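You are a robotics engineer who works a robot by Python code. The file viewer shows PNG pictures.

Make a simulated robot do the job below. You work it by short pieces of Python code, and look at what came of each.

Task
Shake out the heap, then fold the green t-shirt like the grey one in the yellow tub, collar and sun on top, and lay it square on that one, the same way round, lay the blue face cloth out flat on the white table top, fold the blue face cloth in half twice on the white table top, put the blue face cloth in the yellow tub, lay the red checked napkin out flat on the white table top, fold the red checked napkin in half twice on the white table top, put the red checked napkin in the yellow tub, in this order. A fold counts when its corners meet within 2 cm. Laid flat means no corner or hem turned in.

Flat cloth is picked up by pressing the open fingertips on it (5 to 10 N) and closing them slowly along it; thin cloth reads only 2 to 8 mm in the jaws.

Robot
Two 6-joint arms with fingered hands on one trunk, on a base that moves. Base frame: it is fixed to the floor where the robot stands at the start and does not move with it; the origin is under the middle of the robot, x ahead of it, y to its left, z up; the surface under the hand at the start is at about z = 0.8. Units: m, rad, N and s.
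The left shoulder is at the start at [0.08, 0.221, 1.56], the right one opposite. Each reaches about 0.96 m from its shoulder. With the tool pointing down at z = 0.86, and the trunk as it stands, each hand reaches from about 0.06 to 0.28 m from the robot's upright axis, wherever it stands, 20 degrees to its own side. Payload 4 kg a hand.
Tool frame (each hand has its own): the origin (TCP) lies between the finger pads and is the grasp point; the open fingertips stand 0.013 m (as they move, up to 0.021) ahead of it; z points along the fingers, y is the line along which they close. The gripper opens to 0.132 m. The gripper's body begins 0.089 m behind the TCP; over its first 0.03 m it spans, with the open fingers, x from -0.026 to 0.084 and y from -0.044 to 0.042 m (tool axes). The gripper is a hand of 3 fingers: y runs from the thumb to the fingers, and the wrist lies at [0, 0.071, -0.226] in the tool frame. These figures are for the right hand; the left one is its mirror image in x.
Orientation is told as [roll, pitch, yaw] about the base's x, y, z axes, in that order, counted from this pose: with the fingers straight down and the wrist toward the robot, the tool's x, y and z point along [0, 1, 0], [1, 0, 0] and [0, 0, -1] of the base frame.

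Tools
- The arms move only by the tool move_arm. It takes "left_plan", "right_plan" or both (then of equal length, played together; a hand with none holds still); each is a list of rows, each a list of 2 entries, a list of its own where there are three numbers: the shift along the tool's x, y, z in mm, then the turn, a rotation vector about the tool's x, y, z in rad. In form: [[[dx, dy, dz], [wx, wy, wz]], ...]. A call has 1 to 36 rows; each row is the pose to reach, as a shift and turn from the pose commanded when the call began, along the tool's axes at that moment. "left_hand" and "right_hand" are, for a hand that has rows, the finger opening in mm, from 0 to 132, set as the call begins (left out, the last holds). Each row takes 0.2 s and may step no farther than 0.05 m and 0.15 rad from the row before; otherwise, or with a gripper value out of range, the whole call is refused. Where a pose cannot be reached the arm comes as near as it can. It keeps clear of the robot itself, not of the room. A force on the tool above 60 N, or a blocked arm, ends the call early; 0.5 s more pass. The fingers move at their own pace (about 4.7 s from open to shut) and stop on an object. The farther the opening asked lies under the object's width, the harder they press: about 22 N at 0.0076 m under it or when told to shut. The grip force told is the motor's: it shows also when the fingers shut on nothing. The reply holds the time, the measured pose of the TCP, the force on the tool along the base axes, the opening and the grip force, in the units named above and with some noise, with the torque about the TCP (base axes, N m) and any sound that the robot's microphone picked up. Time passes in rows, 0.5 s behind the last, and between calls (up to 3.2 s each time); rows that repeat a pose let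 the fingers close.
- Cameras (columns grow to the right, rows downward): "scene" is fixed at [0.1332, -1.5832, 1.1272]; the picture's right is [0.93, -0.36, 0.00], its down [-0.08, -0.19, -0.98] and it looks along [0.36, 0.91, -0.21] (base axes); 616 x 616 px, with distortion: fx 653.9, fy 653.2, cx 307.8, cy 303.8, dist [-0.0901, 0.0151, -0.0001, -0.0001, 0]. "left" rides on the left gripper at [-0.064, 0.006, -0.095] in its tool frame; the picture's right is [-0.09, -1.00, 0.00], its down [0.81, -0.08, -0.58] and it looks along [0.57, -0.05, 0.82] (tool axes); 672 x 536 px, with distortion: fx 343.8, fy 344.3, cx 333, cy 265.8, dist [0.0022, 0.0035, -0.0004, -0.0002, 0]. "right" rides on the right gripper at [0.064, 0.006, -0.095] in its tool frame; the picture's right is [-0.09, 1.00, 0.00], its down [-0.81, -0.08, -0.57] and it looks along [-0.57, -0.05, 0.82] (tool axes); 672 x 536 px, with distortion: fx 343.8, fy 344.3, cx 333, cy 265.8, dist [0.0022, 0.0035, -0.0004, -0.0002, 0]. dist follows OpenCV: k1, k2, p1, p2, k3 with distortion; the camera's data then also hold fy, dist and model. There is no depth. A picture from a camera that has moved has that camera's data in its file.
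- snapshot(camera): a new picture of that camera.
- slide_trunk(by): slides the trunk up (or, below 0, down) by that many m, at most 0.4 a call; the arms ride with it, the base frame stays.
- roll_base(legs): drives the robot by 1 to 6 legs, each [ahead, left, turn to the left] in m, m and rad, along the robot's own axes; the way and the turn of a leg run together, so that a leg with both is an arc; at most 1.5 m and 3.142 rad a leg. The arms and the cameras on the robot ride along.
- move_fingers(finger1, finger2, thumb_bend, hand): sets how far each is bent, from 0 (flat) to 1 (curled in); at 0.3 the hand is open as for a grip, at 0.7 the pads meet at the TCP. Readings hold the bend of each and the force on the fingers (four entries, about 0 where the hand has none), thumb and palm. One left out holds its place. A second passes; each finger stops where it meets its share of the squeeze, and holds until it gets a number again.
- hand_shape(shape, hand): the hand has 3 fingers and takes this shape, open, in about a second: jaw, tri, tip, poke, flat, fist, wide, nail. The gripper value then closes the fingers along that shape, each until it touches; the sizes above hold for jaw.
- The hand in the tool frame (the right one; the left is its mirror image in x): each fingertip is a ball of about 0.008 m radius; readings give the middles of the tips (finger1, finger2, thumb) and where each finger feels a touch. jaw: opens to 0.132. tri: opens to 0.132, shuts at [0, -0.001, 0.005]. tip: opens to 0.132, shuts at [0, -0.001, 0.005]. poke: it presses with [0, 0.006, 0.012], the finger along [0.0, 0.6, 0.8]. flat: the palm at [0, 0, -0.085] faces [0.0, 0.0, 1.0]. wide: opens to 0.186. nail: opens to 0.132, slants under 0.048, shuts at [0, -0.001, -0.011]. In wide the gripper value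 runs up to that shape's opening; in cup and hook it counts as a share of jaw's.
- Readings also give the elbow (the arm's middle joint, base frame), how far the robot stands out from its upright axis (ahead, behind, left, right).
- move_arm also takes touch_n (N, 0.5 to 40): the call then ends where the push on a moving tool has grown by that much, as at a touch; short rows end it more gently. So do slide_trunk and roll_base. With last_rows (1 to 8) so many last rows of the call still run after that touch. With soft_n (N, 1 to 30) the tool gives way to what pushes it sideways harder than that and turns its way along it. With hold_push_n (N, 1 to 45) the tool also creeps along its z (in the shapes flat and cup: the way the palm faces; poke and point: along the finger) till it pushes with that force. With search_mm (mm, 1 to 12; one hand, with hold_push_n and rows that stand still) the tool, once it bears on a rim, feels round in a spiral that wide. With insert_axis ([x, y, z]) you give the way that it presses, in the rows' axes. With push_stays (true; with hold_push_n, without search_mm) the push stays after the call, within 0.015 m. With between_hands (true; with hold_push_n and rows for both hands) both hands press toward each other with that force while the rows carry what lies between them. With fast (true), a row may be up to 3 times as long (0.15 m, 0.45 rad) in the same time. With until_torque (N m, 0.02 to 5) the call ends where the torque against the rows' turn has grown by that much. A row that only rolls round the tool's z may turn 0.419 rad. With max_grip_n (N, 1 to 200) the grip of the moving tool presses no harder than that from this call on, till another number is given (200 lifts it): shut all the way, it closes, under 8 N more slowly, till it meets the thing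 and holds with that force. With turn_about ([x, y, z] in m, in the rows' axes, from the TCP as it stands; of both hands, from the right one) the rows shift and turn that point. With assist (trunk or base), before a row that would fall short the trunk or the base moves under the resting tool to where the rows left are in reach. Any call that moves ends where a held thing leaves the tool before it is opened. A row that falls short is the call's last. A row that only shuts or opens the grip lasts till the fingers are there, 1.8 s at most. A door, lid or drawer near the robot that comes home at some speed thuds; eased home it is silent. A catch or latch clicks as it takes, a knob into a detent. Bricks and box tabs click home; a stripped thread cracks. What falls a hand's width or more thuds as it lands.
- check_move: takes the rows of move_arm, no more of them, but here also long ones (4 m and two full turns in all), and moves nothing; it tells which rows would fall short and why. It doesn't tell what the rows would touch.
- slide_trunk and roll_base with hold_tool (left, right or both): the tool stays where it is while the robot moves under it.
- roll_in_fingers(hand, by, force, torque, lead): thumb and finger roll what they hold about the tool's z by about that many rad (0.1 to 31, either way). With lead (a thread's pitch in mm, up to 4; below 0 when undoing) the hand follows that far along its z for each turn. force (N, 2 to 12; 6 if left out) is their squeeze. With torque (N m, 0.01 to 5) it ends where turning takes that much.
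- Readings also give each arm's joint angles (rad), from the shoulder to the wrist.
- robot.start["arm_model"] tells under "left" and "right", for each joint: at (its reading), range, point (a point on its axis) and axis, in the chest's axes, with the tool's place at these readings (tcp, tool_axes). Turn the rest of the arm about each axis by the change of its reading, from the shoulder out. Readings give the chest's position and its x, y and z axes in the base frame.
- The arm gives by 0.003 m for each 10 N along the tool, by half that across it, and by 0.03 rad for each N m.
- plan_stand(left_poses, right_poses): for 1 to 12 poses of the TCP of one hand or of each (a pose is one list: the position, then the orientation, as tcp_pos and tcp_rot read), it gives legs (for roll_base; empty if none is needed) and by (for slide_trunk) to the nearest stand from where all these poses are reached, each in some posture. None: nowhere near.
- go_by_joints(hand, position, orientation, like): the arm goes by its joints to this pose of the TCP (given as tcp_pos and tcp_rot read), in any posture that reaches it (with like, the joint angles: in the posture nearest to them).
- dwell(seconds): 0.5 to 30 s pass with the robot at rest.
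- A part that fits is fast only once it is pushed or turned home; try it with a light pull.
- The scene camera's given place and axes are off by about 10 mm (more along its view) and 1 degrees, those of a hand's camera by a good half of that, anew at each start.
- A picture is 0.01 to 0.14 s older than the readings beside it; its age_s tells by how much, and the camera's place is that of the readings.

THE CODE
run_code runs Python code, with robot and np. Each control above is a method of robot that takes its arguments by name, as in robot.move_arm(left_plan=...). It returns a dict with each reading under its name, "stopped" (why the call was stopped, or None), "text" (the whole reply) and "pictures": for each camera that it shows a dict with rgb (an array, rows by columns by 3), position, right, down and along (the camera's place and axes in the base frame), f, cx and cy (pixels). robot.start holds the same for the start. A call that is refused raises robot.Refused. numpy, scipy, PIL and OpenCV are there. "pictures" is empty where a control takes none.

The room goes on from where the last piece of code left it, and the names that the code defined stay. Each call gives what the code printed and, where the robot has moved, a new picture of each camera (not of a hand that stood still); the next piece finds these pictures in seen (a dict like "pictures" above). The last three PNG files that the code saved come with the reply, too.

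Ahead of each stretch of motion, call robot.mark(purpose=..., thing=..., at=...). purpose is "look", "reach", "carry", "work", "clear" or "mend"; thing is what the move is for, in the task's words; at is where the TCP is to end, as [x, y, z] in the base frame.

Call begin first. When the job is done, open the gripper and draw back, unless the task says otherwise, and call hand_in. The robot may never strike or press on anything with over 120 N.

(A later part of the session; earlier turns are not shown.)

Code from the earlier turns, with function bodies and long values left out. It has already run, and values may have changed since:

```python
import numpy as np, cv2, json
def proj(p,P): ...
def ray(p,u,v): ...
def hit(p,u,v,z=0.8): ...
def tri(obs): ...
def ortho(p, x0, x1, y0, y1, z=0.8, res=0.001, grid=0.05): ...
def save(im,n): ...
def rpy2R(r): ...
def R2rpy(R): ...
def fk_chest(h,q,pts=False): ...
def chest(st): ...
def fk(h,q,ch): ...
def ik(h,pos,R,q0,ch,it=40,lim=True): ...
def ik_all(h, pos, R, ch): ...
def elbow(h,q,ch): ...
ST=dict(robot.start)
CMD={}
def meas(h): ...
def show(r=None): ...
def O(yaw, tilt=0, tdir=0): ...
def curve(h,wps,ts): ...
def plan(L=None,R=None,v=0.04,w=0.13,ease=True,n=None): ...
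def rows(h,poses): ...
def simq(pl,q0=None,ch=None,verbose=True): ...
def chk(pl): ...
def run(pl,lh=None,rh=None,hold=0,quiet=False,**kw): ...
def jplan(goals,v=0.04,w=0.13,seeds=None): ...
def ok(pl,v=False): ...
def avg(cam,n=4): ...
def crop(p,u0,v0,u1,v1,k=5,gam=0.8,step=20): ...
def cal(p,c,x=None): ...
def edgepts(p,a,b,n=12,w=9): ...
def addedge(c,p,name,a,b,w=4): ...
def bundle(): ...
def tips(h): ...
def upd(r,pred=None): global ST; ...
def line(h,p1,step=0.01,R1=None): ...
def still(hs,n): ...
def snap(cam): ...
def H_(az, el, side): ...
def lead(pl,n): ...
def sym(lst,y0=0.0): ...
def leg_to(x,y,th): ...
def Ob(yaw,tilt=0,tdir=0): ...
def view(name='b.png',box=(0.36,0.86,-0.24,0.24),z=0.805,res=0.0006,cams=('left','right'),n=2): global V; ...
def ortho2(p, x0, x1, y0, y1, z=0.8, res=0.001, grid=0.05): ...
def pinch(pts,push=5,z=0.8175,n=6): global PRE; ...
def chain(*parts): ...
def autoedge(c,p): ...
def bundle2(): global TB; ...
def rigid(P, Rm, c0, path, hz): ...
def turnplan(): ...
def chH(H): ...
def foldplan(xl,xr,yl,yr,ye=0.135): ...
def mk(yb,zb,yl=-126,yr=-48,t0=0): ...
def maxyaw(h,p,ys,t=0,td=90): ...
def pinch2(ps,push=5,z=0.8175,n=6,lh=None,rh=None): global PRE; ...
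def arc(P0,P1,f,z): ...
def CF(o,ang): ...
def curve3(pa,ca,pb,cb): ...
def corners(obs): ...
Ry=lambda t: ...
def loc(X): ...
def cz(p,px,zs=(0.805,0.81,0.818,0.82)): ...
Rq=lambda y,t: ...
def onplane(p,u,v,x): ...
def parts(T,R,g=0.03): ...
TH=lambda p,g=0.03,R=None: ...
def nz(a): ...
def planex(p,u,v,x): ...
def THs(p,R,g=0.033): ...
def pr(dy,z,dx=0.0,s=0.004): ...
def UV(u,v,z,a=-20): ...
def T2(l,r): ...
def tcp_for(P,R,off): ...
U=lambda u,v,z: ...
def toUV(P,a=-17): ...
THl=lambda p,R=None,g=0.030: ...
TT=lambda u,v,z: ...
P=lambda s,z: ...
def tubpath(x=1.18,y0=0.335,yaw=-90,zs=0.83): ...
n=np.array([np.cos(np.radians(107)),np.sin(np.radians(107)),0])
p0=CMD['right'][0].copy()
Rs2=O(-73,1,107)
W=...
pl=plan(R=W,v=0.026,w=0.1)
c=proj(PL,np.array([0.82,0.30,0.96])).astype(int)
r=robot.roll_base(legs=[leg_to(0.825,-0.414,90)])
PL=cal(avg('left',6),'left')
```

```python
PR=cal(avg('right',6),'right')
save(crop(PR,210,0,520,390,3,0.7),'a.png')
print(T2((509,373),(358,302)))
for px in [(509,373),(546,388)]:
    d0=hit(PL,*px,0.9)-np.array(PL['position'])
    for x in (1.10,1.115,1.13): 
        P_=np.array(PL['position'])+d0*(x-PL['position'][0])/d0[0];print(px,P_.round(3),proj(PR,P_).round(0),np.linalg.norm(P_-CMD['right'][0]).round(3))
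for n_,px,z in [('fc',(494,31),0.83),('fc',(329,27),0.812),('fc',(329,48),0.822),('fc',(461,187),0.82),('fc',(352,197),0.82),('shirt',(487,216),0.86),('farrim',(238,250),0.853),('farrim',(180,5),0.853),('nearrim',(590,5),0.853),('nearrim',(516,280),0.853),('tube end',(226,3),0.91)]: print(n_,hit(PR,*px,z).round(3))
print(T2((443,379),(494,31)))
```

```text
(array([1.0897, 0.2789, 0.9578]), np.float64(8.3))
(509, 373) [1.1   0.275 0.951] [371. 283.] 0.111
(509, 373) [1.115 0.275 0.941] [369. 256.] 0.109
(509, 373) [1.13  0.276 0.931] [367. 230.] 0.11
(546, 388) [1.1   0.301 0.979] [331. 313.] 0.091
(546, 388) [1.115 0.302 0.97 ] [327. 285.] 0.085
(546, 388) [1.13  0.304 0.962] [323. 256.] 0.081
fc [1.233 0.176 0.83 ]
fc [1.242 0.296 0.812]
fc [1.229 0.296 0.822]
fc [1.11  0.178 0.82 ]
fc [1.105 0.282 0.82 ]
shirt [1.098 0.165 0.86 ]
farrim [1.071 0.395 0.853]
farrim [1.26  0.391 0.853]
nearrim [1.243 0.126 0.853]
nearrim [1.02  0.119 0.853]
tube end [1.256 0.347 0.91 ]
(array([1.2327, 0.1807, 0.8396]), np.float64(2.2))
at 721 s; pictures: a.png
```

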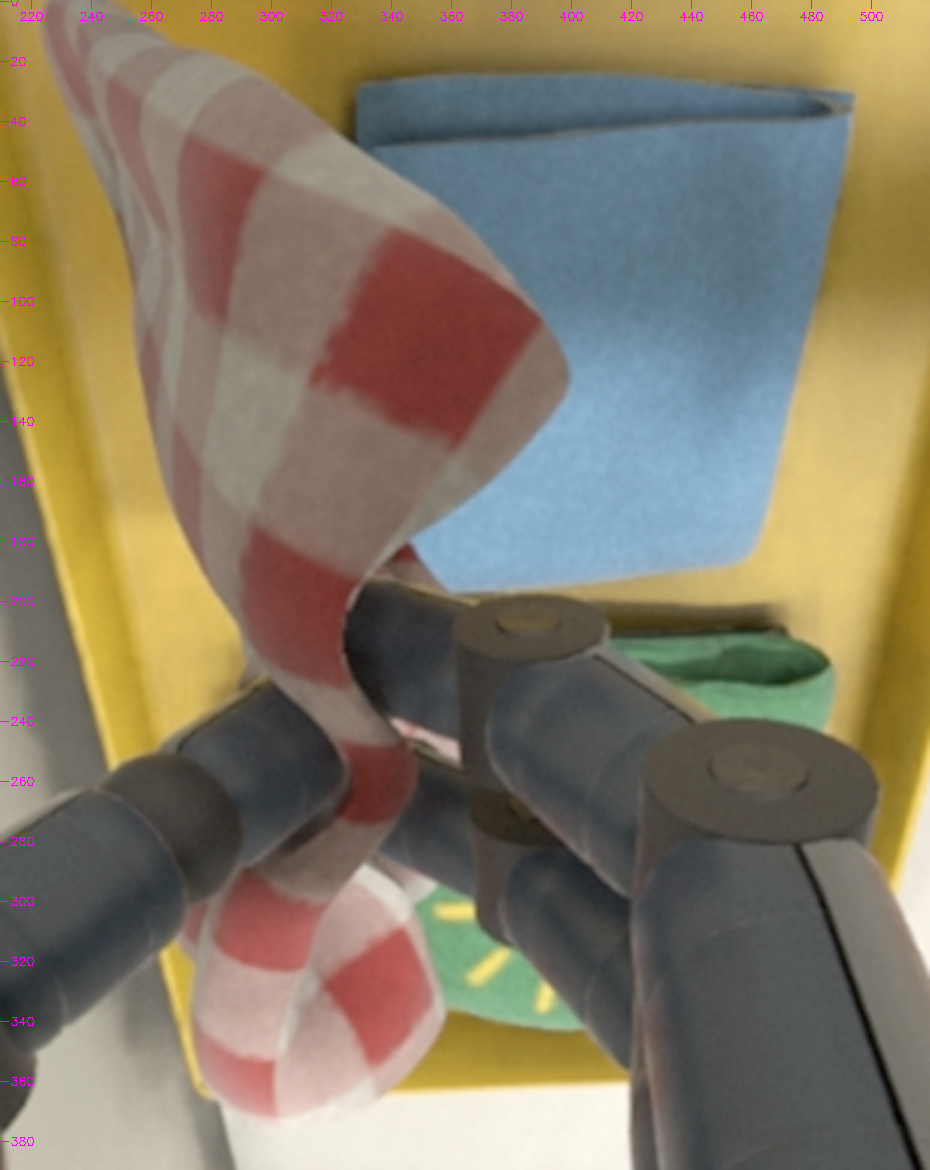

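```python
robot.mark(purpose='look',thing='red checked napkin',at=[0.785,0.22,1.07])
pl=plan(L=[([0.785,0.22,1.07],O(-118))],v=0.012,w=0.04,n=8)
assert ok(pl,True)
run(pl,lh=132,hold=2)
PL=cal(avg('left',10),'left');c=proj(PL,np.array([1.16,0.30,0.965])).astype(int);print(c)
save(crop(PL,c[0]-70,c[1]-70,min(c[0]+70,671),min(c[1]+70,535),7,0.6),'b.png')
```

```text
left 8 rows err 0.0001 0.000 elbow z 1.22 jump 0.03 qmin [-0.29  0.39  0.    1.52  0.14 -1.33  2.81] qmax [-0.25  0.45  0.    1.53  0.23 -1.22  2.94]
t 723.2 stopped: None base [0.8205, -0.4089, 1.567] H 1.5506
  left [0.7835, 0.22, 1.0699] [-1.000e-01  2.000e-01 -1.182e+02] F [0.2, 0.4, 0.4] gap 0.1312 gf 0.2 [0.0, 0.1, 0.0, 0.0, 0.0, 0.0] q [-0.29  0.37  0.    1.55  0.13 -1.23  2.94]
  right [1.176, 0.2984, 1.0276] [  0.2   0.7 -88. ] F [-0.6, -0.6, 0.6] gap 0.0 gf 21.6 [0.0, 0.0, 0.1, 0.1, 0.1, 0.0] q [ 0.23  0.54  0.    1.16  0.2  -1.01  2.83]
[533 447]
at 723 s; pictures: scene, left, b.png
```

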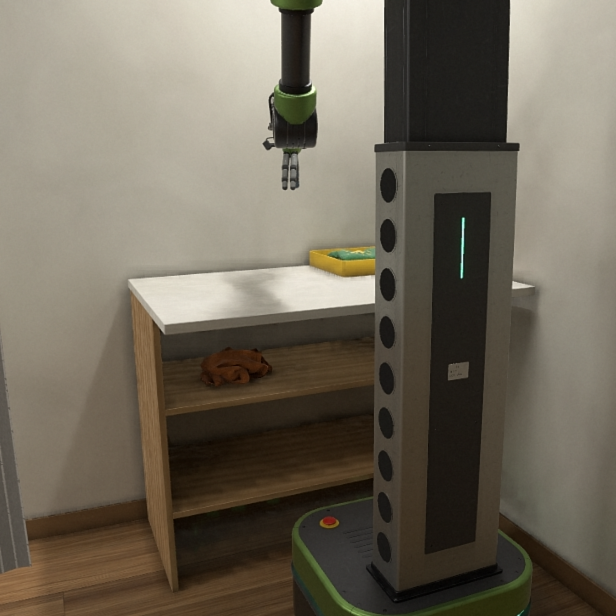

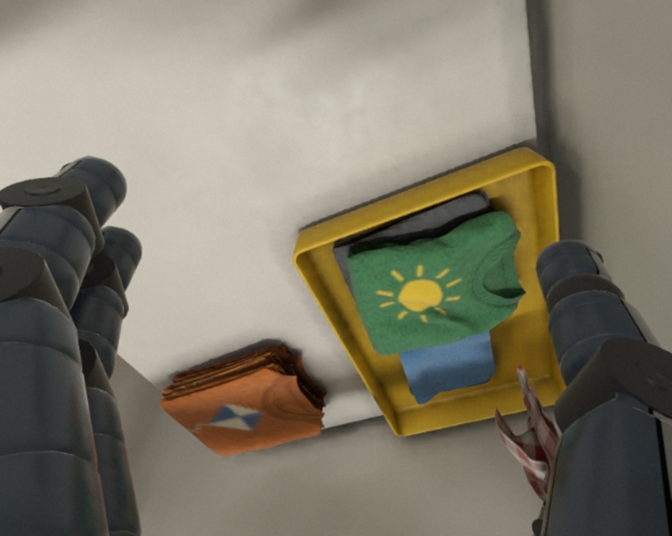

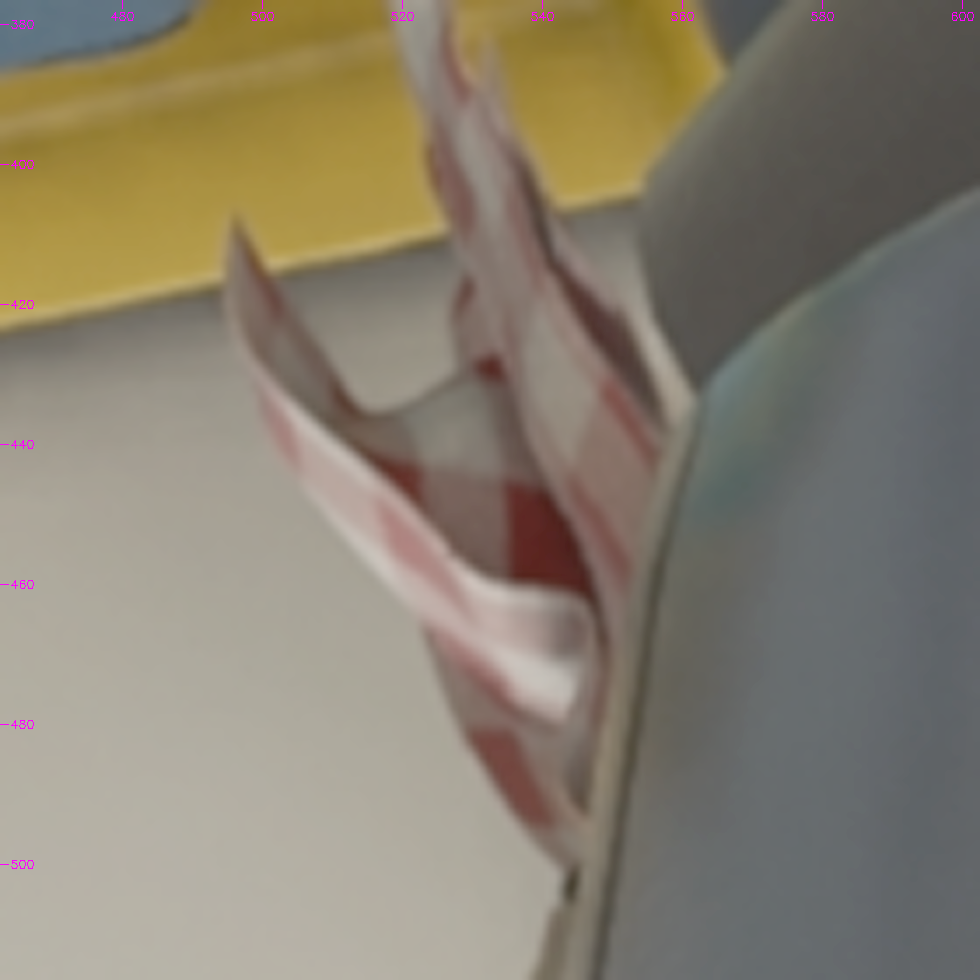

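```python
a0=np.array([1.1,0.275,0.951]);a1=np.array([1.13,0.276,0.931])
for s in (-0.5,0,0.5,1,1.5,2,2.5): 
    P_=a0+(a1-a0)*s;print(P_.round(3),proj(PL,P_).round(1),proj(PR,P_).round(0))
for px in [(521,367),(532,381),(496,407)]:
    d0=hit(PL,*px,0.9)-np.array(PL['position'])
    for x in (1.09,1.11,1.13): 
        P_=np.array(PL['position'])+d0*(x-PL['position'][0])/d0[0];print(px,P_.round(3),proj(PR,P_).round(0),np.linalg.norm(P_-CMD['right'][0]).round(3))
save(crop(PL,480,355,580,510,7,0.6),'b.png')
save(crop(robot.start['pictures']['scene'],120,240,400,460,3),'c.png')
```

```text
[1.085 0.274 0.961] [500.1 412.2] [372. 310.]
[1.1   0.275 0.951] [498.5 411. ] [370. 283.]
[1.115 0.276 0.941] [497.  409.8] [368. 256.]
[1.13  0.276 0.931] [495.6 408.8] [366. 229.]
[1.145 0.276 0.921] [494.4 407.8] [364. 202.]
[1.16  0.277 0.911] [493.2 406.9] [362. 175.]
[1.175 0.278 0.901] [492.2 406.1] [360. 148.]
(521, 367) [1.09  0.314 0.914] [316. 266.] 0.144
(521, 367) [1.11  0.318 0.9  ] [309. 235.] 0.145
(521, 367) [1.13  0.323 0.886] [303. 205.] 0.151
(532, 381) [1.09  0.317 0.932] [311. 281.] 0.13
(532, 381) [1.11  0.322 0.92 ] [303. 249.] 0.129
(532, 381) [1.13  0.326 0.907] [296. 217.] 0.132
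(496, 407) [1.09  0.273 0.952] [373. 295.] 0.117
(496, 407) [1.11  0.275 0.941] [368. 262.] 0.112
(496, 407) [1.13  0.277 0.929] [364. 228.] 0.111
at 723 s; pictures: b.png, c.png
```

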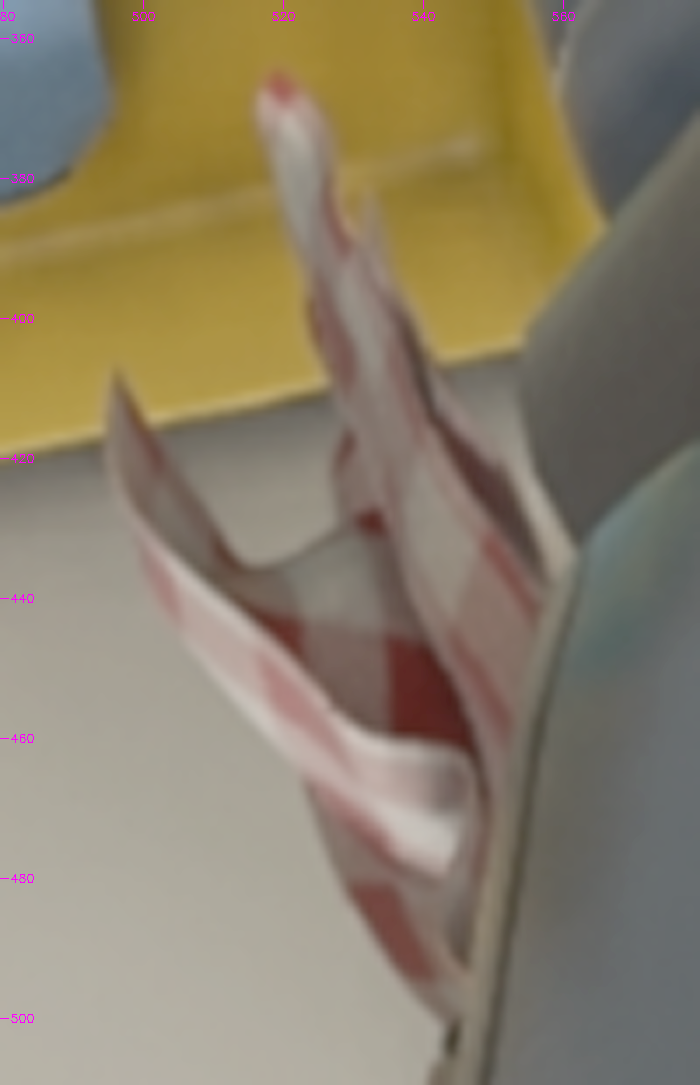

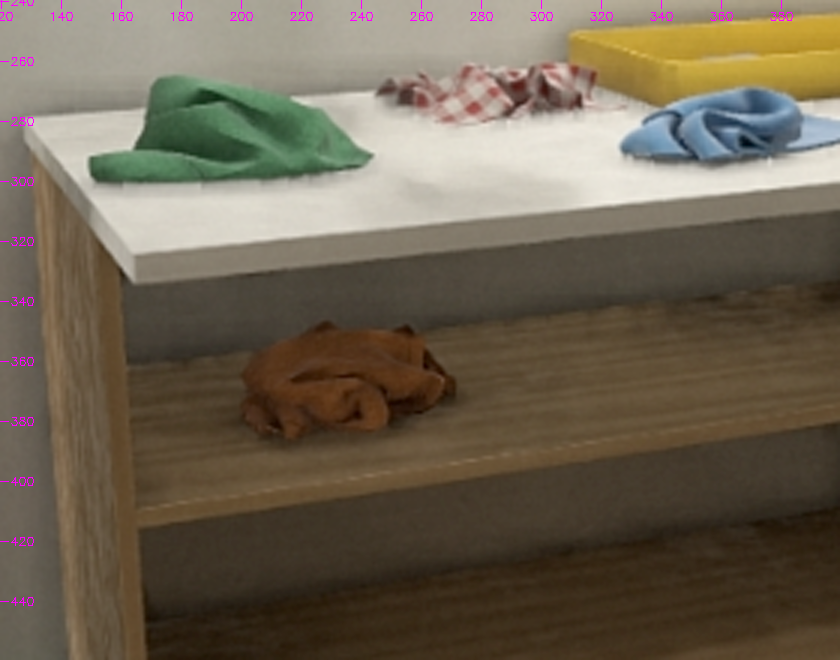

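```python
robot.mark(purpose='carry',thing='red checked napkin',at=[1.19,0.192,0.856])
W=[([1.174,0.322,0.975],O(-88,10,90)),([1.173,0.326,0.937],O(-88,14,90)),([1.176,0.305,0.914],O(-88,16,90)),([1.181,0.27,0.902],O(-88,16,90))]
pl=plan(R=W,v=0.016,w=0.08)
assert ok(pl,True)
print(parts(np.array(W[1][0]),W[1][1],0.0))
r=run(pl)
PL=cal(avg('left',8),'left');c=proj(PL,np.array([1.16,0.30,0.86])).astype(int);print(c)
save(crop(PL,c[0]-70,c[1]-60,min(c[0]+70,671),min(c[1]+70,535),7,0.6),'b.png')
```

```text
right 13 rows err 0.0000 0.000 elbow z 1.21 jump 0.08 qmin [ 0.23  0.36  0.    0.8   0.21 -0.97  2.4 ] qmax [ 0.28  0.55  0.    1.11  0.6  -0.43  2.82]
{'thumb': array([1.173, 0.336, 0.935]), 'f1': array([1.185, 0.32 , 0.93 ]), 'f2': array([1.161, 0.319, 0.93 ]), 'tknuck': array([1.171, 0.358, 0.994]), 'cam': array([1.257, 0.299, 1.033]), 'wrist': array([1.175, 0.202, 1.139])}
t 726.3 stopped: None base [0.8205, -0.4089, 1.567] H 1.5506
  left [0.7834, 0.2199, 1.07] [-1.000e-01  2.000e-01 -1.182e+02] F [0.4, 0.1, 0.4] gap 0.1312 gf 0.1 [0.0, 0.1, 0.1, 0.0, 0.0, 0.0] q [-0.29  0.37  0.    1.55  0.13 -1.23  2.94]
  right [1.1813, 0.2702, 0.9024] [  0.7  15.8 -87.7] F [0.4, -0.8, 0.3] gap 0.0 gf 22.0 [0.1, 0.1, 0.0, 0.1, 0.0, 0.0] q [ 0.28  0.35  0.    1.01  0.59 -0.48  2.41]
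[496 368]
at 726 s; pictures: scene, right, b.png
```

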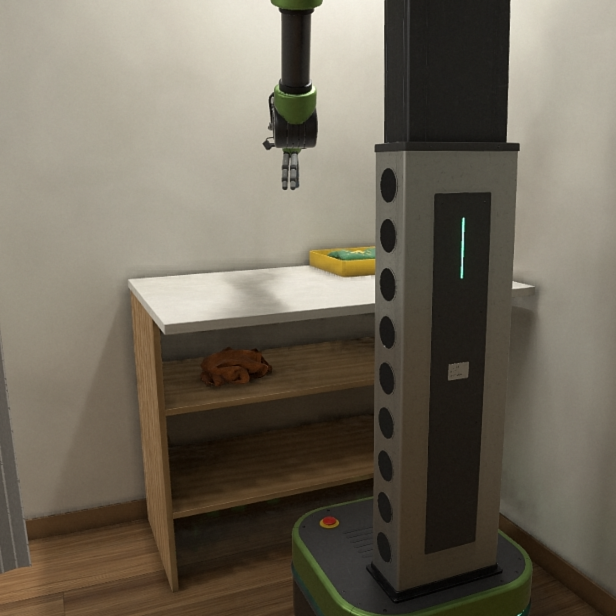

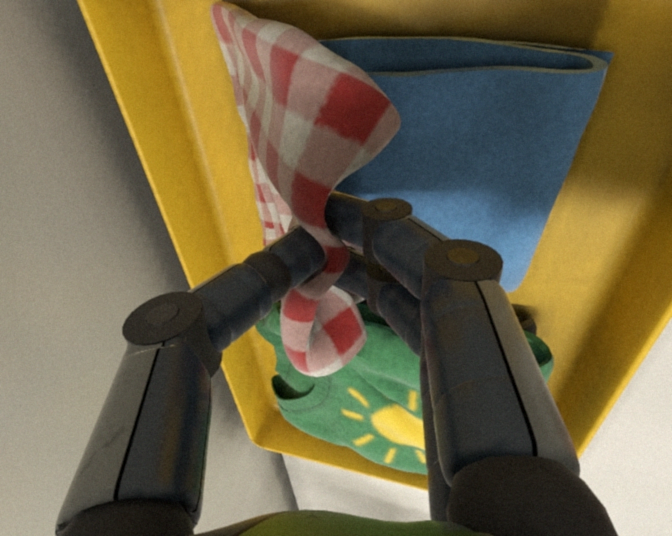

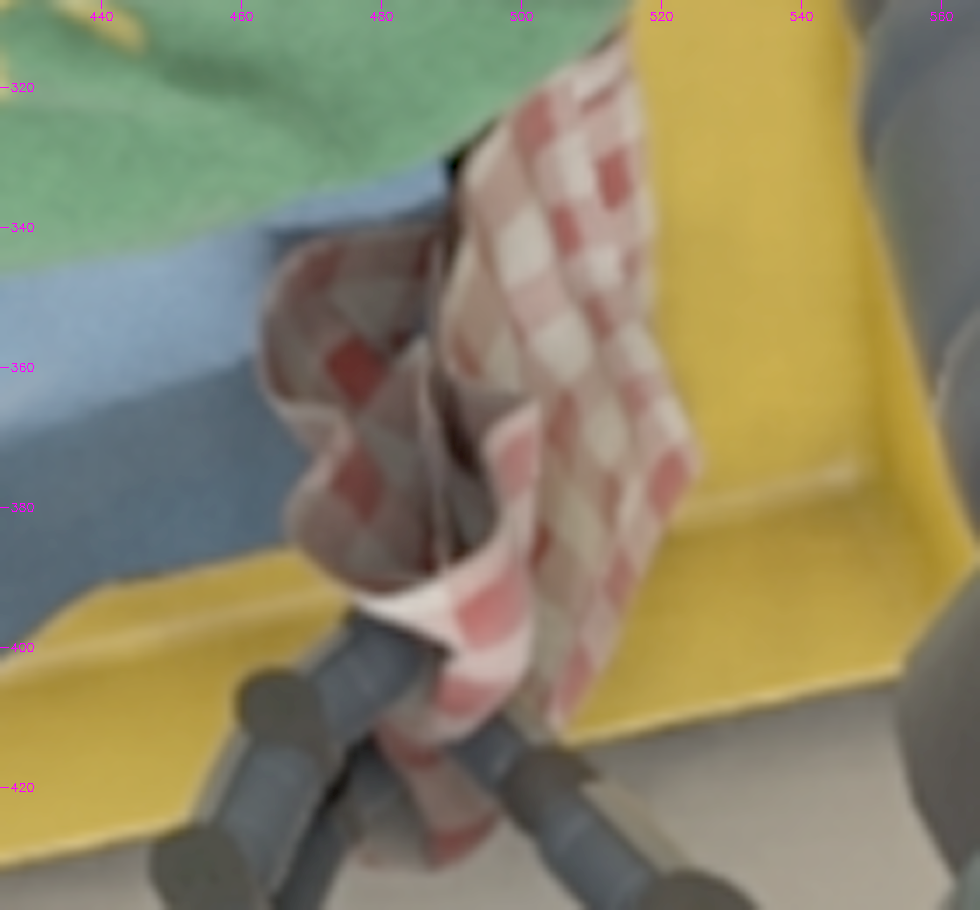

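```python
W=[([1.187,0.235,0.897],O(-88,15,90)),([1.19,0.205,0.884],O(-88,12,90))]
pl=plan(R=W,v=0.014,w=0.08)
assert ok(pl,True)
r=run(pl)
PL=cal(avg('left',8),'left');c=proj(PL,np.array([1.16,0.25,0.85])).astype(int);print(c)
save(crop(PL,c[0]-70,c[1]-60,min(c[0]+70,671),min(c[1]+70,535),7,0.6),'b.png')
```

```text
right 7 rows err 0.0002 0.000 elbow z 1.19 jump 0.04 qmin [ 0.29  0.22  0.    1.    0.54 -0.57  2.41] qmax [ 0.33  0.35  0.    1.15  0.59 -0.48  2.43]
t 728.0 stopped: None base [0.8205, -0.4089, 1.567] H 1.5506
  left [0.7835, 0.22, 1.07] [-1.000e-01  2.000e-01 -1.182e+02] F [0.4, 0.3, 0.5] gap 0.1312 gf 0.1 [0.1, 0.1, 0.0, 0.0, 0.0, 0.0] q [-0.29  0.38  0.    1.54  0.13 -1.23  2.94]
  right [1.1896, 0.2052, 0.884] [  0.4  12.1 -88.3] F [0.0, -1.0, 0.7] gap 0.0 gf 22.2 [0.0, 0.0, 0.0, 0.0, 0.0, 0.1] q [ 0.34  0.21  0.    1.18  0.54 -0.57  2.44]
[456 371]
at 728 s; pictures: scene, right, b.png
```

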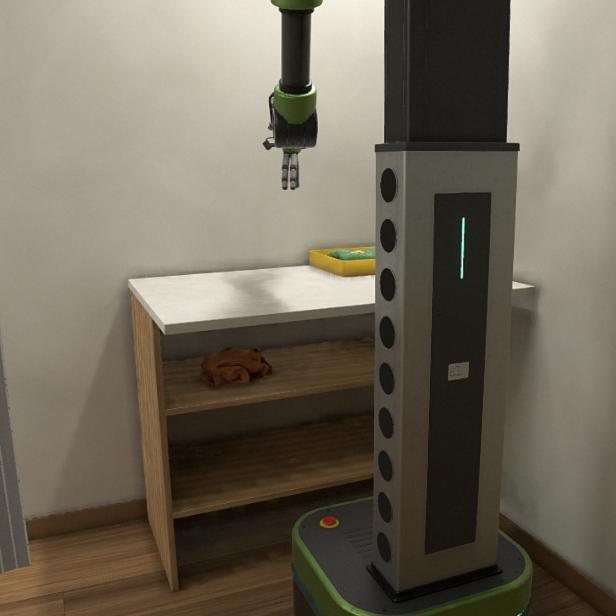

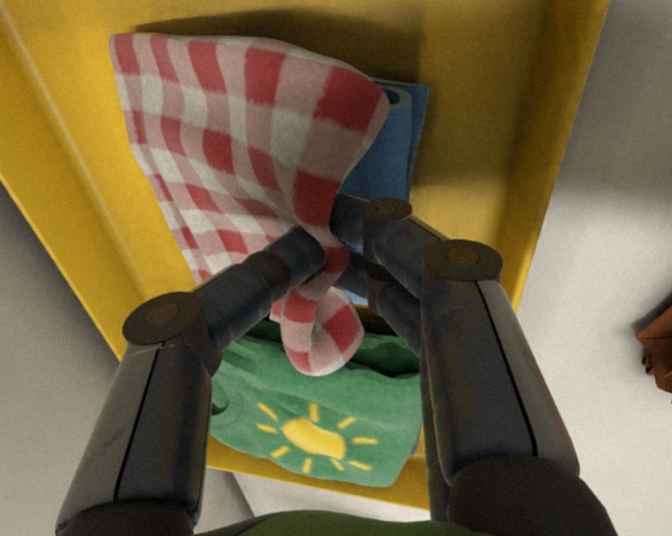

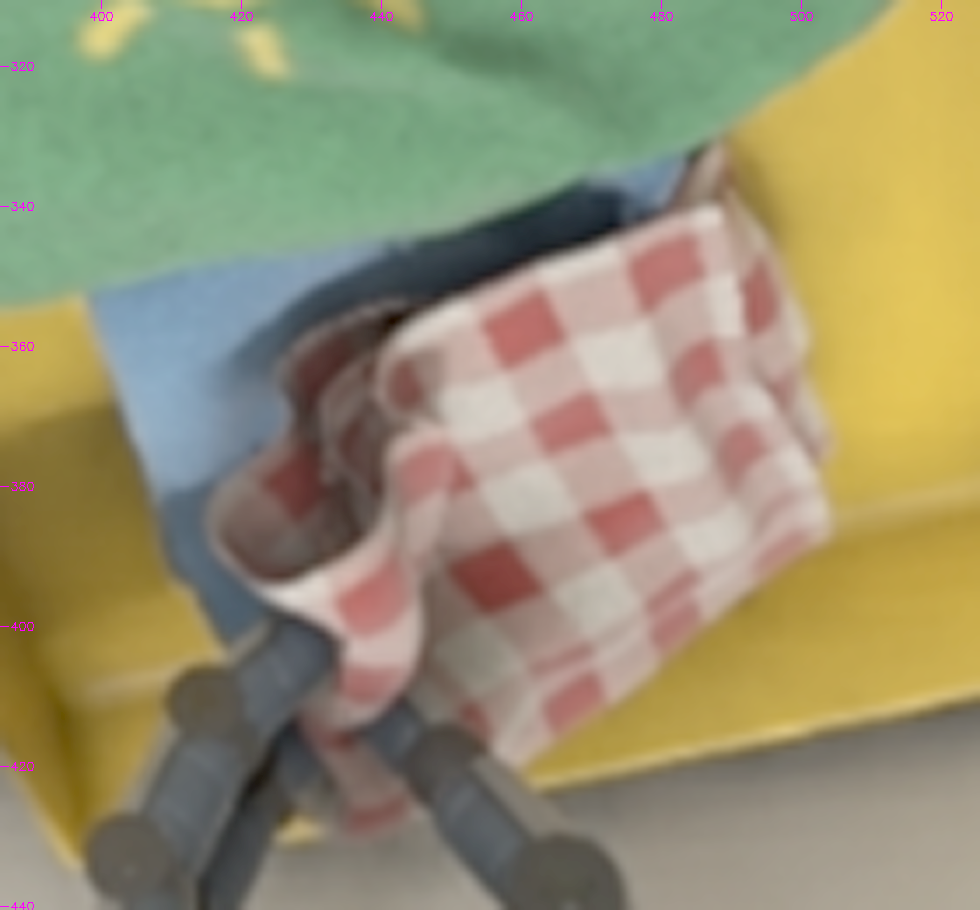

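```python
W=[([1.19,0.19,0.872],O(-88,10,90)),([1.19,0.184,0.858],O(-88,9,90))]
pl=plan(R=W,v=0.01,w=0.08)
assert ok(pl,True)
print(parts(np.array(W[1][0]),W[1][1],0.04))
r=run(pl)
PL=cal(avg('left',8),'left');c=proj(PL,np.array([1.16,0.24,0.85])).astype(int);print(c)
save(crop(PL,c[0]-70,c[1]-60,min(c[0]+70,671),min(c[1]+70,535),7,0.6),'b.png')
```

```text
right 6 rows err 0.0001 0.000 elbow z 1.19 jump 0.02 qmin [ 0.33  0.21  0.    1.1   0.52 -0.58  2.42] qmax [ 0.34  0.22  0.    1.16  0.54 -0.56  2.44]
{'thumb': array([1.189, 0.213, 0.859]), 'f1': array([1.203, 0.158, 0.849]), 'f2': array([1.179, 0.157, 0.849]), 'tknuck': array([1.188, 0.234, 0.915]), 'cam': array([1.274, 0.165, 0.956]), 'wrist': array([1.192, 0.079, 1.07 ])}
t 729.6 stopped: None base [0.8205, -0.4089, 1.567] H 1.5506
  left [0.7835, 0.2201, 1.0699] [-1.000e-01  2.000e-01 -1.182e+02] F [0.4, 0.2, 0.5] gap 0.1312 gf 0.0 [0.0, 0.0, 0.0, 0.0, 0.0, 0.0] q [-0.29  0.38  0.    1.54  0.13 -1.23  2.94]
  right [1.1904, 0.1834, 0.8579] [  0.4   9.2 -87.8] F [-0.1, -0.8, 0.9] gap 0.0 gf 21.8 [0.1, 0.1, 0.1, 0.0, 0.1, 0.0] q [ 0.35  0.2   0.    1.13  0.54 -0.57  2.41]
[449 372]
at 730 s; pictures: scene, right, b.png
```

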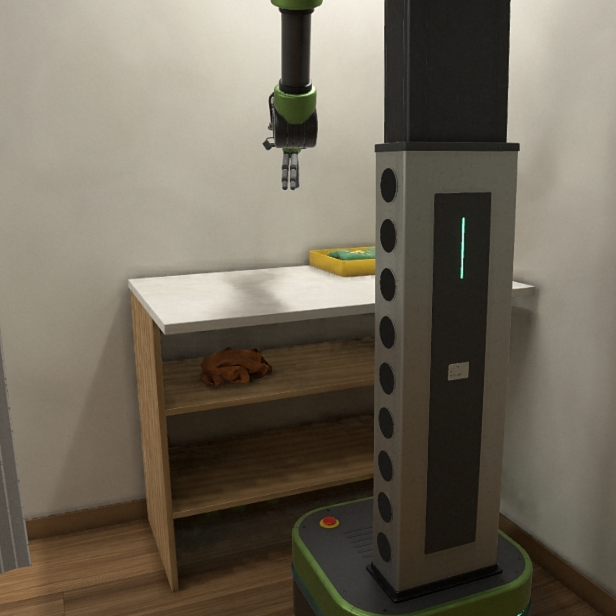

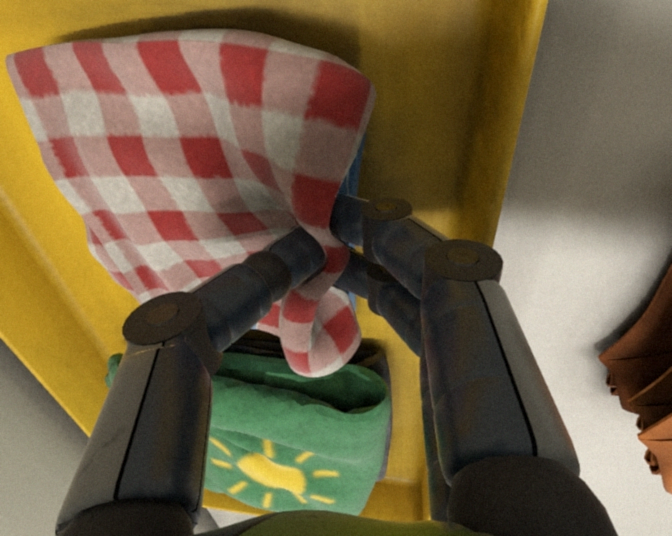

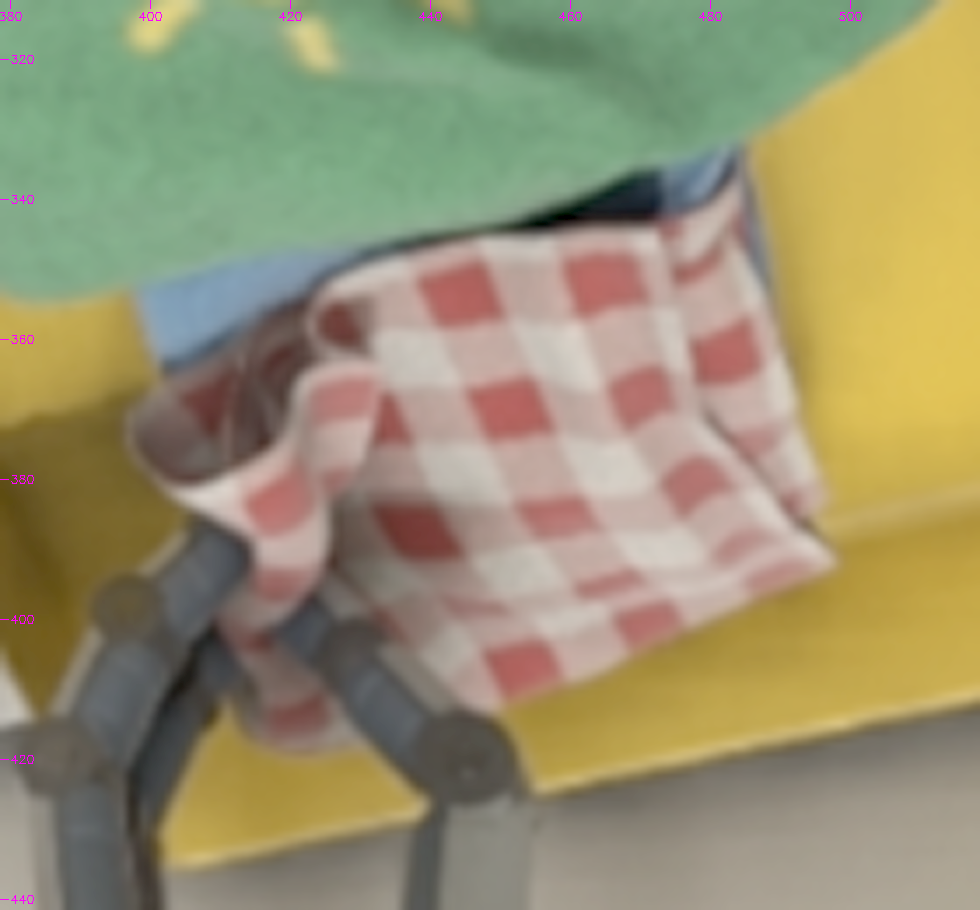

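```python
p0,Rr=CMD['right'];d=np.array([0,-1.,0])
robot.mark(purpose='clear',thing='red checked napkin',at=[1.175,0.27,0.935])
pl={'right':[(p0+d*s+np.array([0,0,dz]),Rr) for s,dz in ((0.001,0),(0.004,0.001),(0.007,0.002),(0.010,0.004),(0.012,0.006))]}
assert ok(pl)
r=run(pl,rh=38,quiet=True);print(r['stopped'])
p1=CMD['right'][0]
pl=plan(R=[(p1+d*0.004+np.array([0,0,0.018]),O(-88,6,90)),([1.187,0.19,0.92],O(-87,3,90)),([1.175,0.265,0.935],O(-85,0,90))],v=0.022)
assert ok(pl,True)
run(pl,rh=90)
view(box=(1.04,1.32,0.11,0.39),z=0.835,res=0.0005)
```

```text
None
right 9 rows err 0.0000 0.000 elbow z 1.19 jump 0.09 qmin [ 0.25  0.17  0.    0.96  0.3  -0.85  2.47] qmax [ 0.35  0.49  0.    1.3   0.48 -0.63  2.67]
t 733.4 stopped: None base [0.8205, -0.4089, 1.567] H 1.5506
  left [0.7835, 0.22, 1.07] [-1.000e-01  2.000e-01 -1.182e+02] F [0.4, 0.4, 0.5] gap 0.1312 gf 0.1 [0.1, 0.0, 0.1, 0.1, 0.0, 0.0] q [-0.29  0.37  0.    1.55  0.13 -1.23  2.94]
  right [1.1749, 0.2653, 0.9353] [ -0.1   0.  -85.1] F [-0.2, -0.9, 1.0] gap 0.0891 gf 0.1 [0.0, 0.0, 0.0, 0.0, 0.1, 0.0] q [ 0.25  0.47  0.    1.    0.3  -0.82  2.68]
at 733 s; pictures: scene, right, b.png
```

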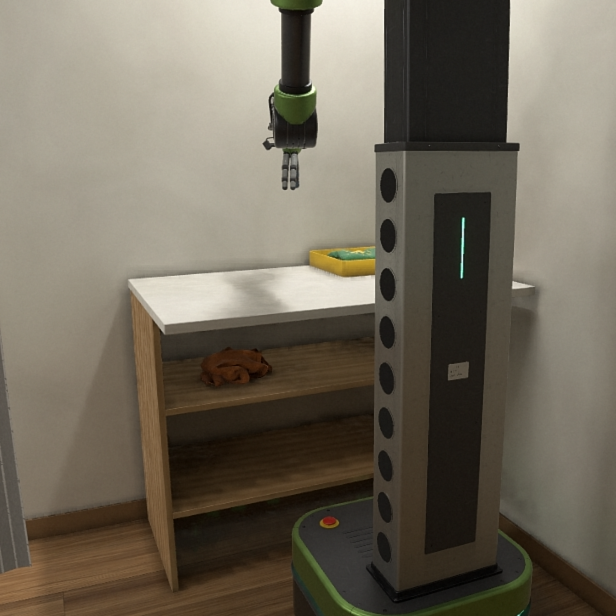

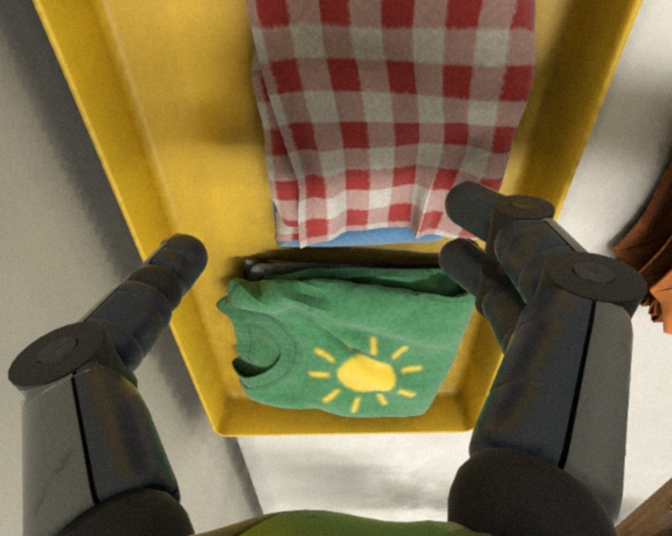

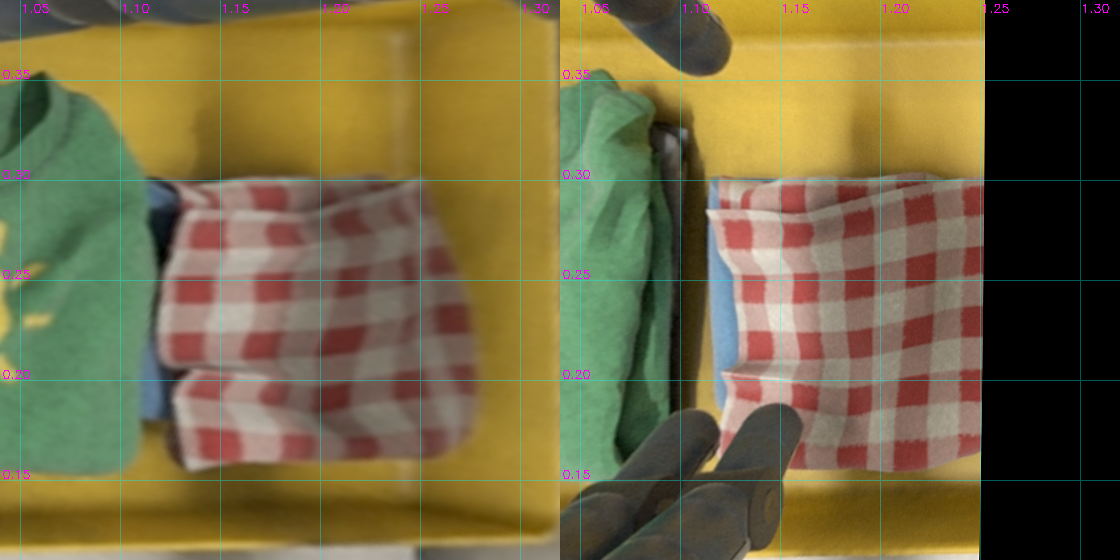

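```python
PR=cal(avg('right',16),'right');PL=cal(avg('left',16),'left')
save(crop(PR,255,170,355,265,10,0.7),'a.png');save(crop(PL,390,325,510,415,9,0.6),'b.png')
```

```text
at 733 s; pictures: a.png, b.png
```

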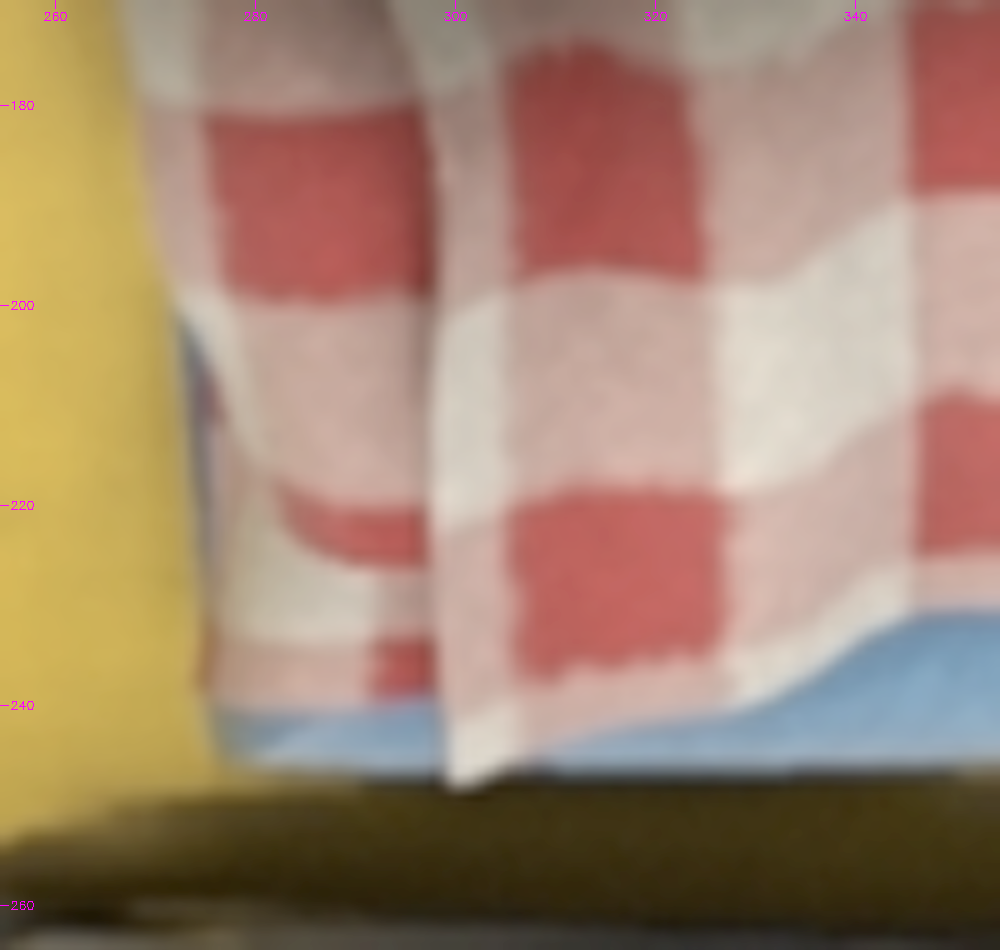

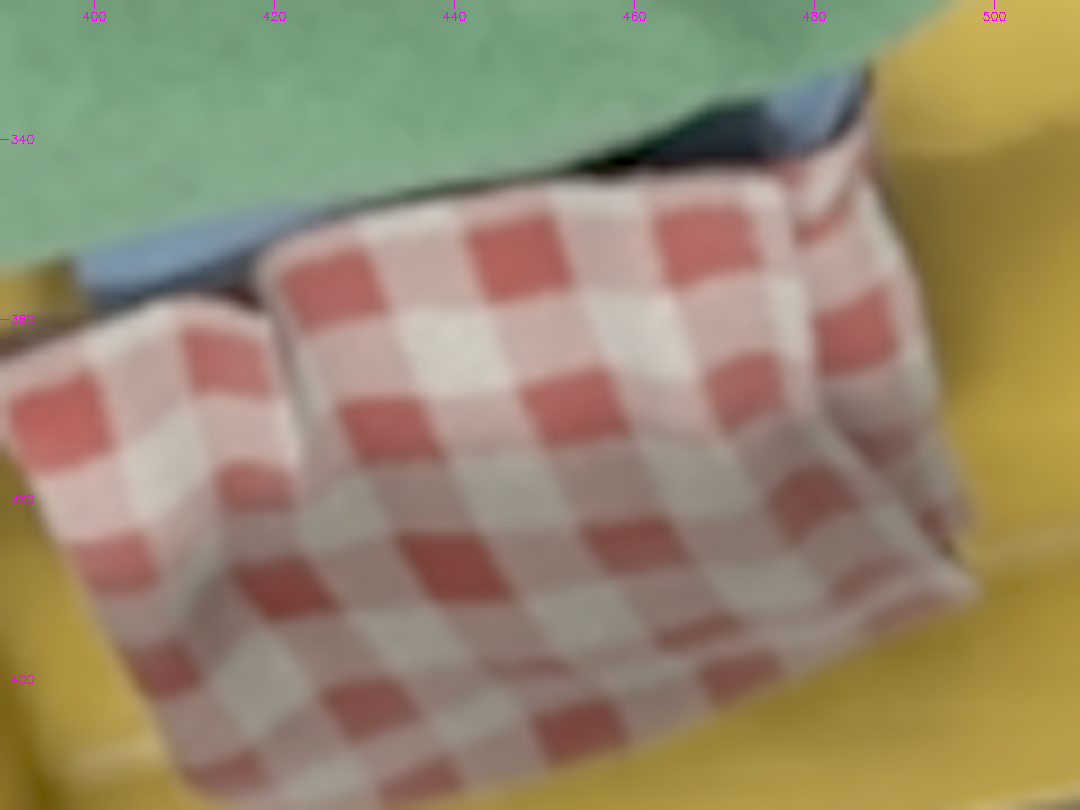

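```python
c4=T2((476,344.5),(299.5,248));c2=T2((486,337),(274.5,239));c3=T2((485.5,346),(279,222))
print(c4,c3,c2)
C=[c4[0],c3[0],c2[0]]
print(np.round([[np.linalg.norm(p-q)*1000 for p in C] for q in C],1))
for n_,l,r_ in [('L4 red a',(468,351),(316,227)),('L4 red b',(447,353),(357,218)),('L4 red c',(426,357),(400,216)),('L4 red a2',(472,368),(315,185)),('L3 red',(484,361),(286,190)),('fc corner',(485,332),(276,245))]: print(n_,T2(l,r_))
save(crop(PR,240,40,540,270,4,0.7),'a.png')
```

```text
(array([1.1198, 0.2839, 0.8462]), np.float64(0.4)) (array([1.136 , 0.2966, 0.8395]), np.float64(0.8)) (array([1.1217, 0.3008, 0.837 ]), np.float64(1.9))
[[ 0.  21.6 19.3]
 [21.6  0.  15.1]
 [19.3 15.1  0. ]]
L4 red a (array([1.1335, 0.2725, 0.8424]), np.float64(0.4))
L4 red b (array([1.1361, 0.2453, 0.8352]), np.float64(0.3))
L4 red c (array([1.1361, 0.216 , 0.833 ]), np.float64(0.5))
L4 red a2 (array([1.1644, 0.2715, 0.8475]), np.float64(0.8))
L3 red (array([1.1601, 0.2895, 0.8442]), np.float64(0.6))
fc corner (array([1.115 , 0.3012, 0.834 ]), np.float64(1.5))
at 733 s; pictures: a.png
```

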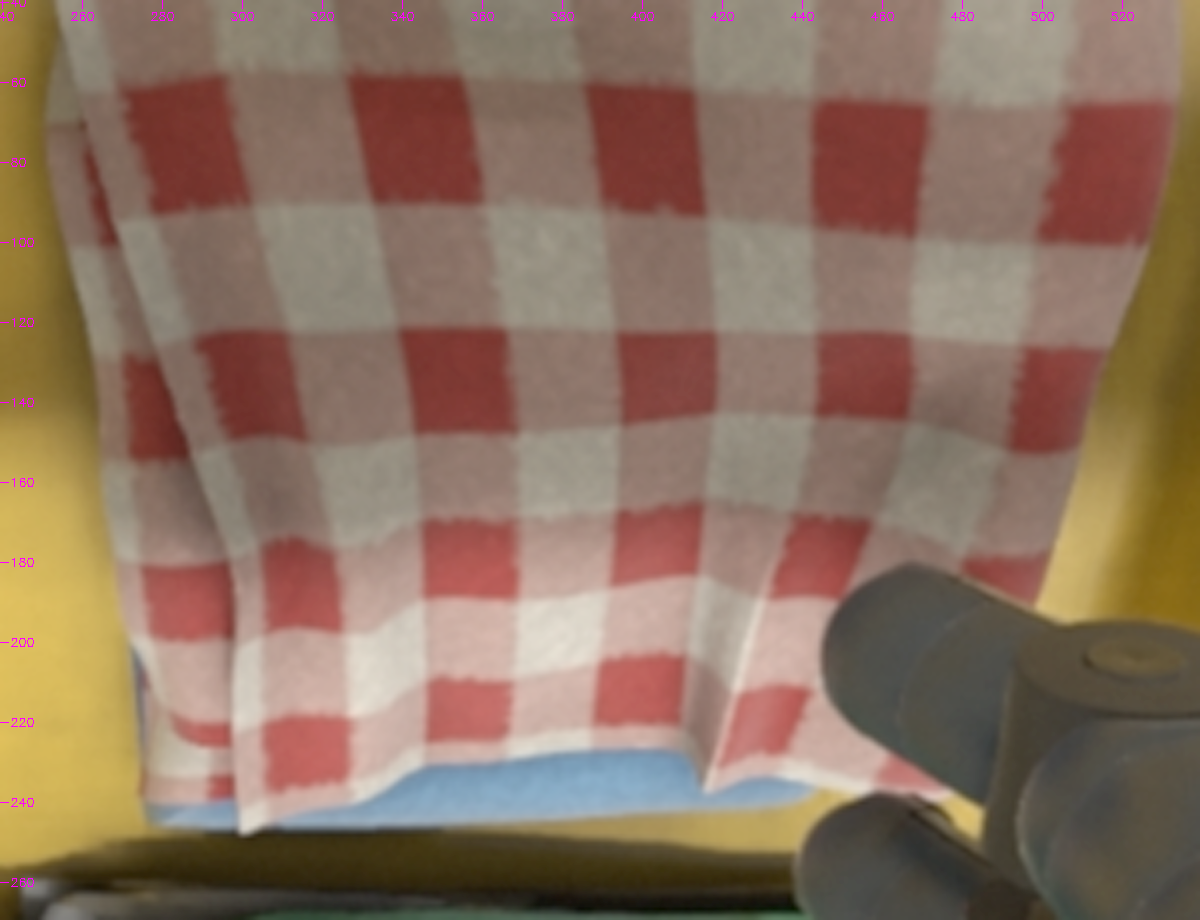

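```python
ch=chest(ST);bx0=ST['robot x, y, heading'][0]
def tryik(h,p,Rm,q0,bx,dH=0):
    q,ep,er=ik(h,np.array(p),Rm,q0,(ch[0]+np.array([bx-bx0,0.015,dH]),ch[1]),it=200)
    return (ep<0.001 and er<0.004),np.round(q,2)
def OT(yaw,fx,fy):  # tool z leans fx deg toward +x, fy deg toward +y
    return O(yaw,np.hypot(fx,fy),np.degrees(np.arctan2(fy,fx)))
qL=np.array(ST['left_joint angles'])
for bx in (0.93,):
 for dH in (0,-0.1):
  for p in ([1.135,0.32,0.95],[1.135,0.185,0.86]):
    for fx,fy in ((0,10),(10,10),(20,10),(10,20),(10,0)):
        best=None
        for yaw in range(-90,-170,-5):
            k,q=tryik('left',p,OT(yaw,fx,fy),qL,bx,dH)
            if k and abs(q[6])<2.95: best=(yaw,q);break
        q1=qL.copy();q1[6]=-2.6;q1[0]=-0.6;q1[4]=-0.4
        best2=None
        for yaw in range(-140,-70,5):
            k,q=tryik('left',p,OT(yaw,fx,fy),q1,bx,dH)
            if k and abs(q[6])<2.95: best2=(yaw,q);break
        print(dH,p,fx,fy,best,best2)
```

```text
0 [1.135, 0.32, 0.95] 0 10 None None
0 [1.135, 0.32, 0.95] 10 10 None None
0 [1.135, 0.32, 0.95] 20 10 None None
0 [1.135, 0.32, 0.95] 10 20 None None
0 [1.135, 0.32, 0.95] 10 0 None None
0 [1.135, 0.185, 0.86] 0 10 None None
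0 [1.135, 0.185, 0.86] 10 10 None None
0 [1.135, 0.185, 0.86] 20 10 (-120, array([-0.66,  0.62,  0.  ,  0.36,  2.77, -0.07,  0.61])) (-120, array([-0.66,  0.63,  0.  ,  0.35, -0.33,  0.07, -2.58]))
0 [1.135, 0.185, 0.86] 10 20 (-135, array([-0.72,  0.6 ,  0.  ,  0.4 ,  0.24,  0.08,  2.77])) (-140, array([-0.71,  0.59,  0.  ,  0.4 , -0.58,  0.08, -2.76]))
0 [1.135, 0.185, 0.86] 10 0 None None
-0.1 [1.135, 0.32, 0.95] 0 10 None None
-0.1 [1.135, 0.32, 0.95] 10 10 (-130, array([-0.55,  0.86,  0.  ,  0.58,  0.27, -0.51,  2.84])) (-115, array([-0.58,  0.86,  0.  ,  0.59, -0.12, -0.51, -2.89]))
-0.1 [1.135, 0.32, 0.95] 20 10 (-125, array([-0.51,  0.77,  0.  ,  0.69,  0.47, -0.46,  2.81])) (-110, array([-0.54,  0.77,  0.  ,  0.71,  0.03, -0.47, -2.86]))
-0.1 [1.135, 0.32, 0.95] 10 20 (-130, array([-0.58,  0.72,  0.  ,  0.78,  0.11, -0.42,  2.92])) (-120, array([-0.6 ,  0.72,  0.  ,  0.78, -0.21, -0.42, -2.93]))
-0.1 [1.135, 0.32, 0.95] 10 0 None None
-0.1 [1.135, 0.185, 0.86] 0 10 (-140, array([-0.72,  0.52,  0.  ,  0.95,  0.03, -0.65,  2.92])) (-125, array([-0.75,  0.52,  0.  ,  0.94, -0.29, -0.66, -2.88]))
-0.1 [1.135, 0.185, 0.86] 10 10 (-135, array([-0.68,  0.44,  0.  ,  1.04,  0.17, -0.55,  2.93])) (-120, array([-0.71,  0.45,  0.  ,  1.04, -0.2 , -0.56, -2.81]))
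-0.1 [1.135, 0.185, 0.86] 20 10 (-130, array([-0.63,  0.39,  0.  ,  1.08,  0.38, -0.43,  2.88])) (-115, array([-0.67,  0.39,  0.  ,  1.09, -0.09, -0.45, -2.75]))
-0.1 [1.135, 0.185, 0.86] 10 20 (-140, array([-0.71,  0.37,  0.  ,  1.1 ,  0.11, -0.41,  2.84])) (-125, array([-0.74,  0.37,  0.  ,  1.09, -0.39, -0.42, -2.76]))
-0.1 [1.135, 0.185, 0.86] 10 0 (-135, array([-0.63,  0.54,  0.  ,  0.91,  0.33, -0.67,  2.86])) (-115, array([-0.68,  0.54,  0.  ,  0.92, -0.08, -0.69, -2.8 ]))
at 733 s; pictures: none, as the robot has not moved
```

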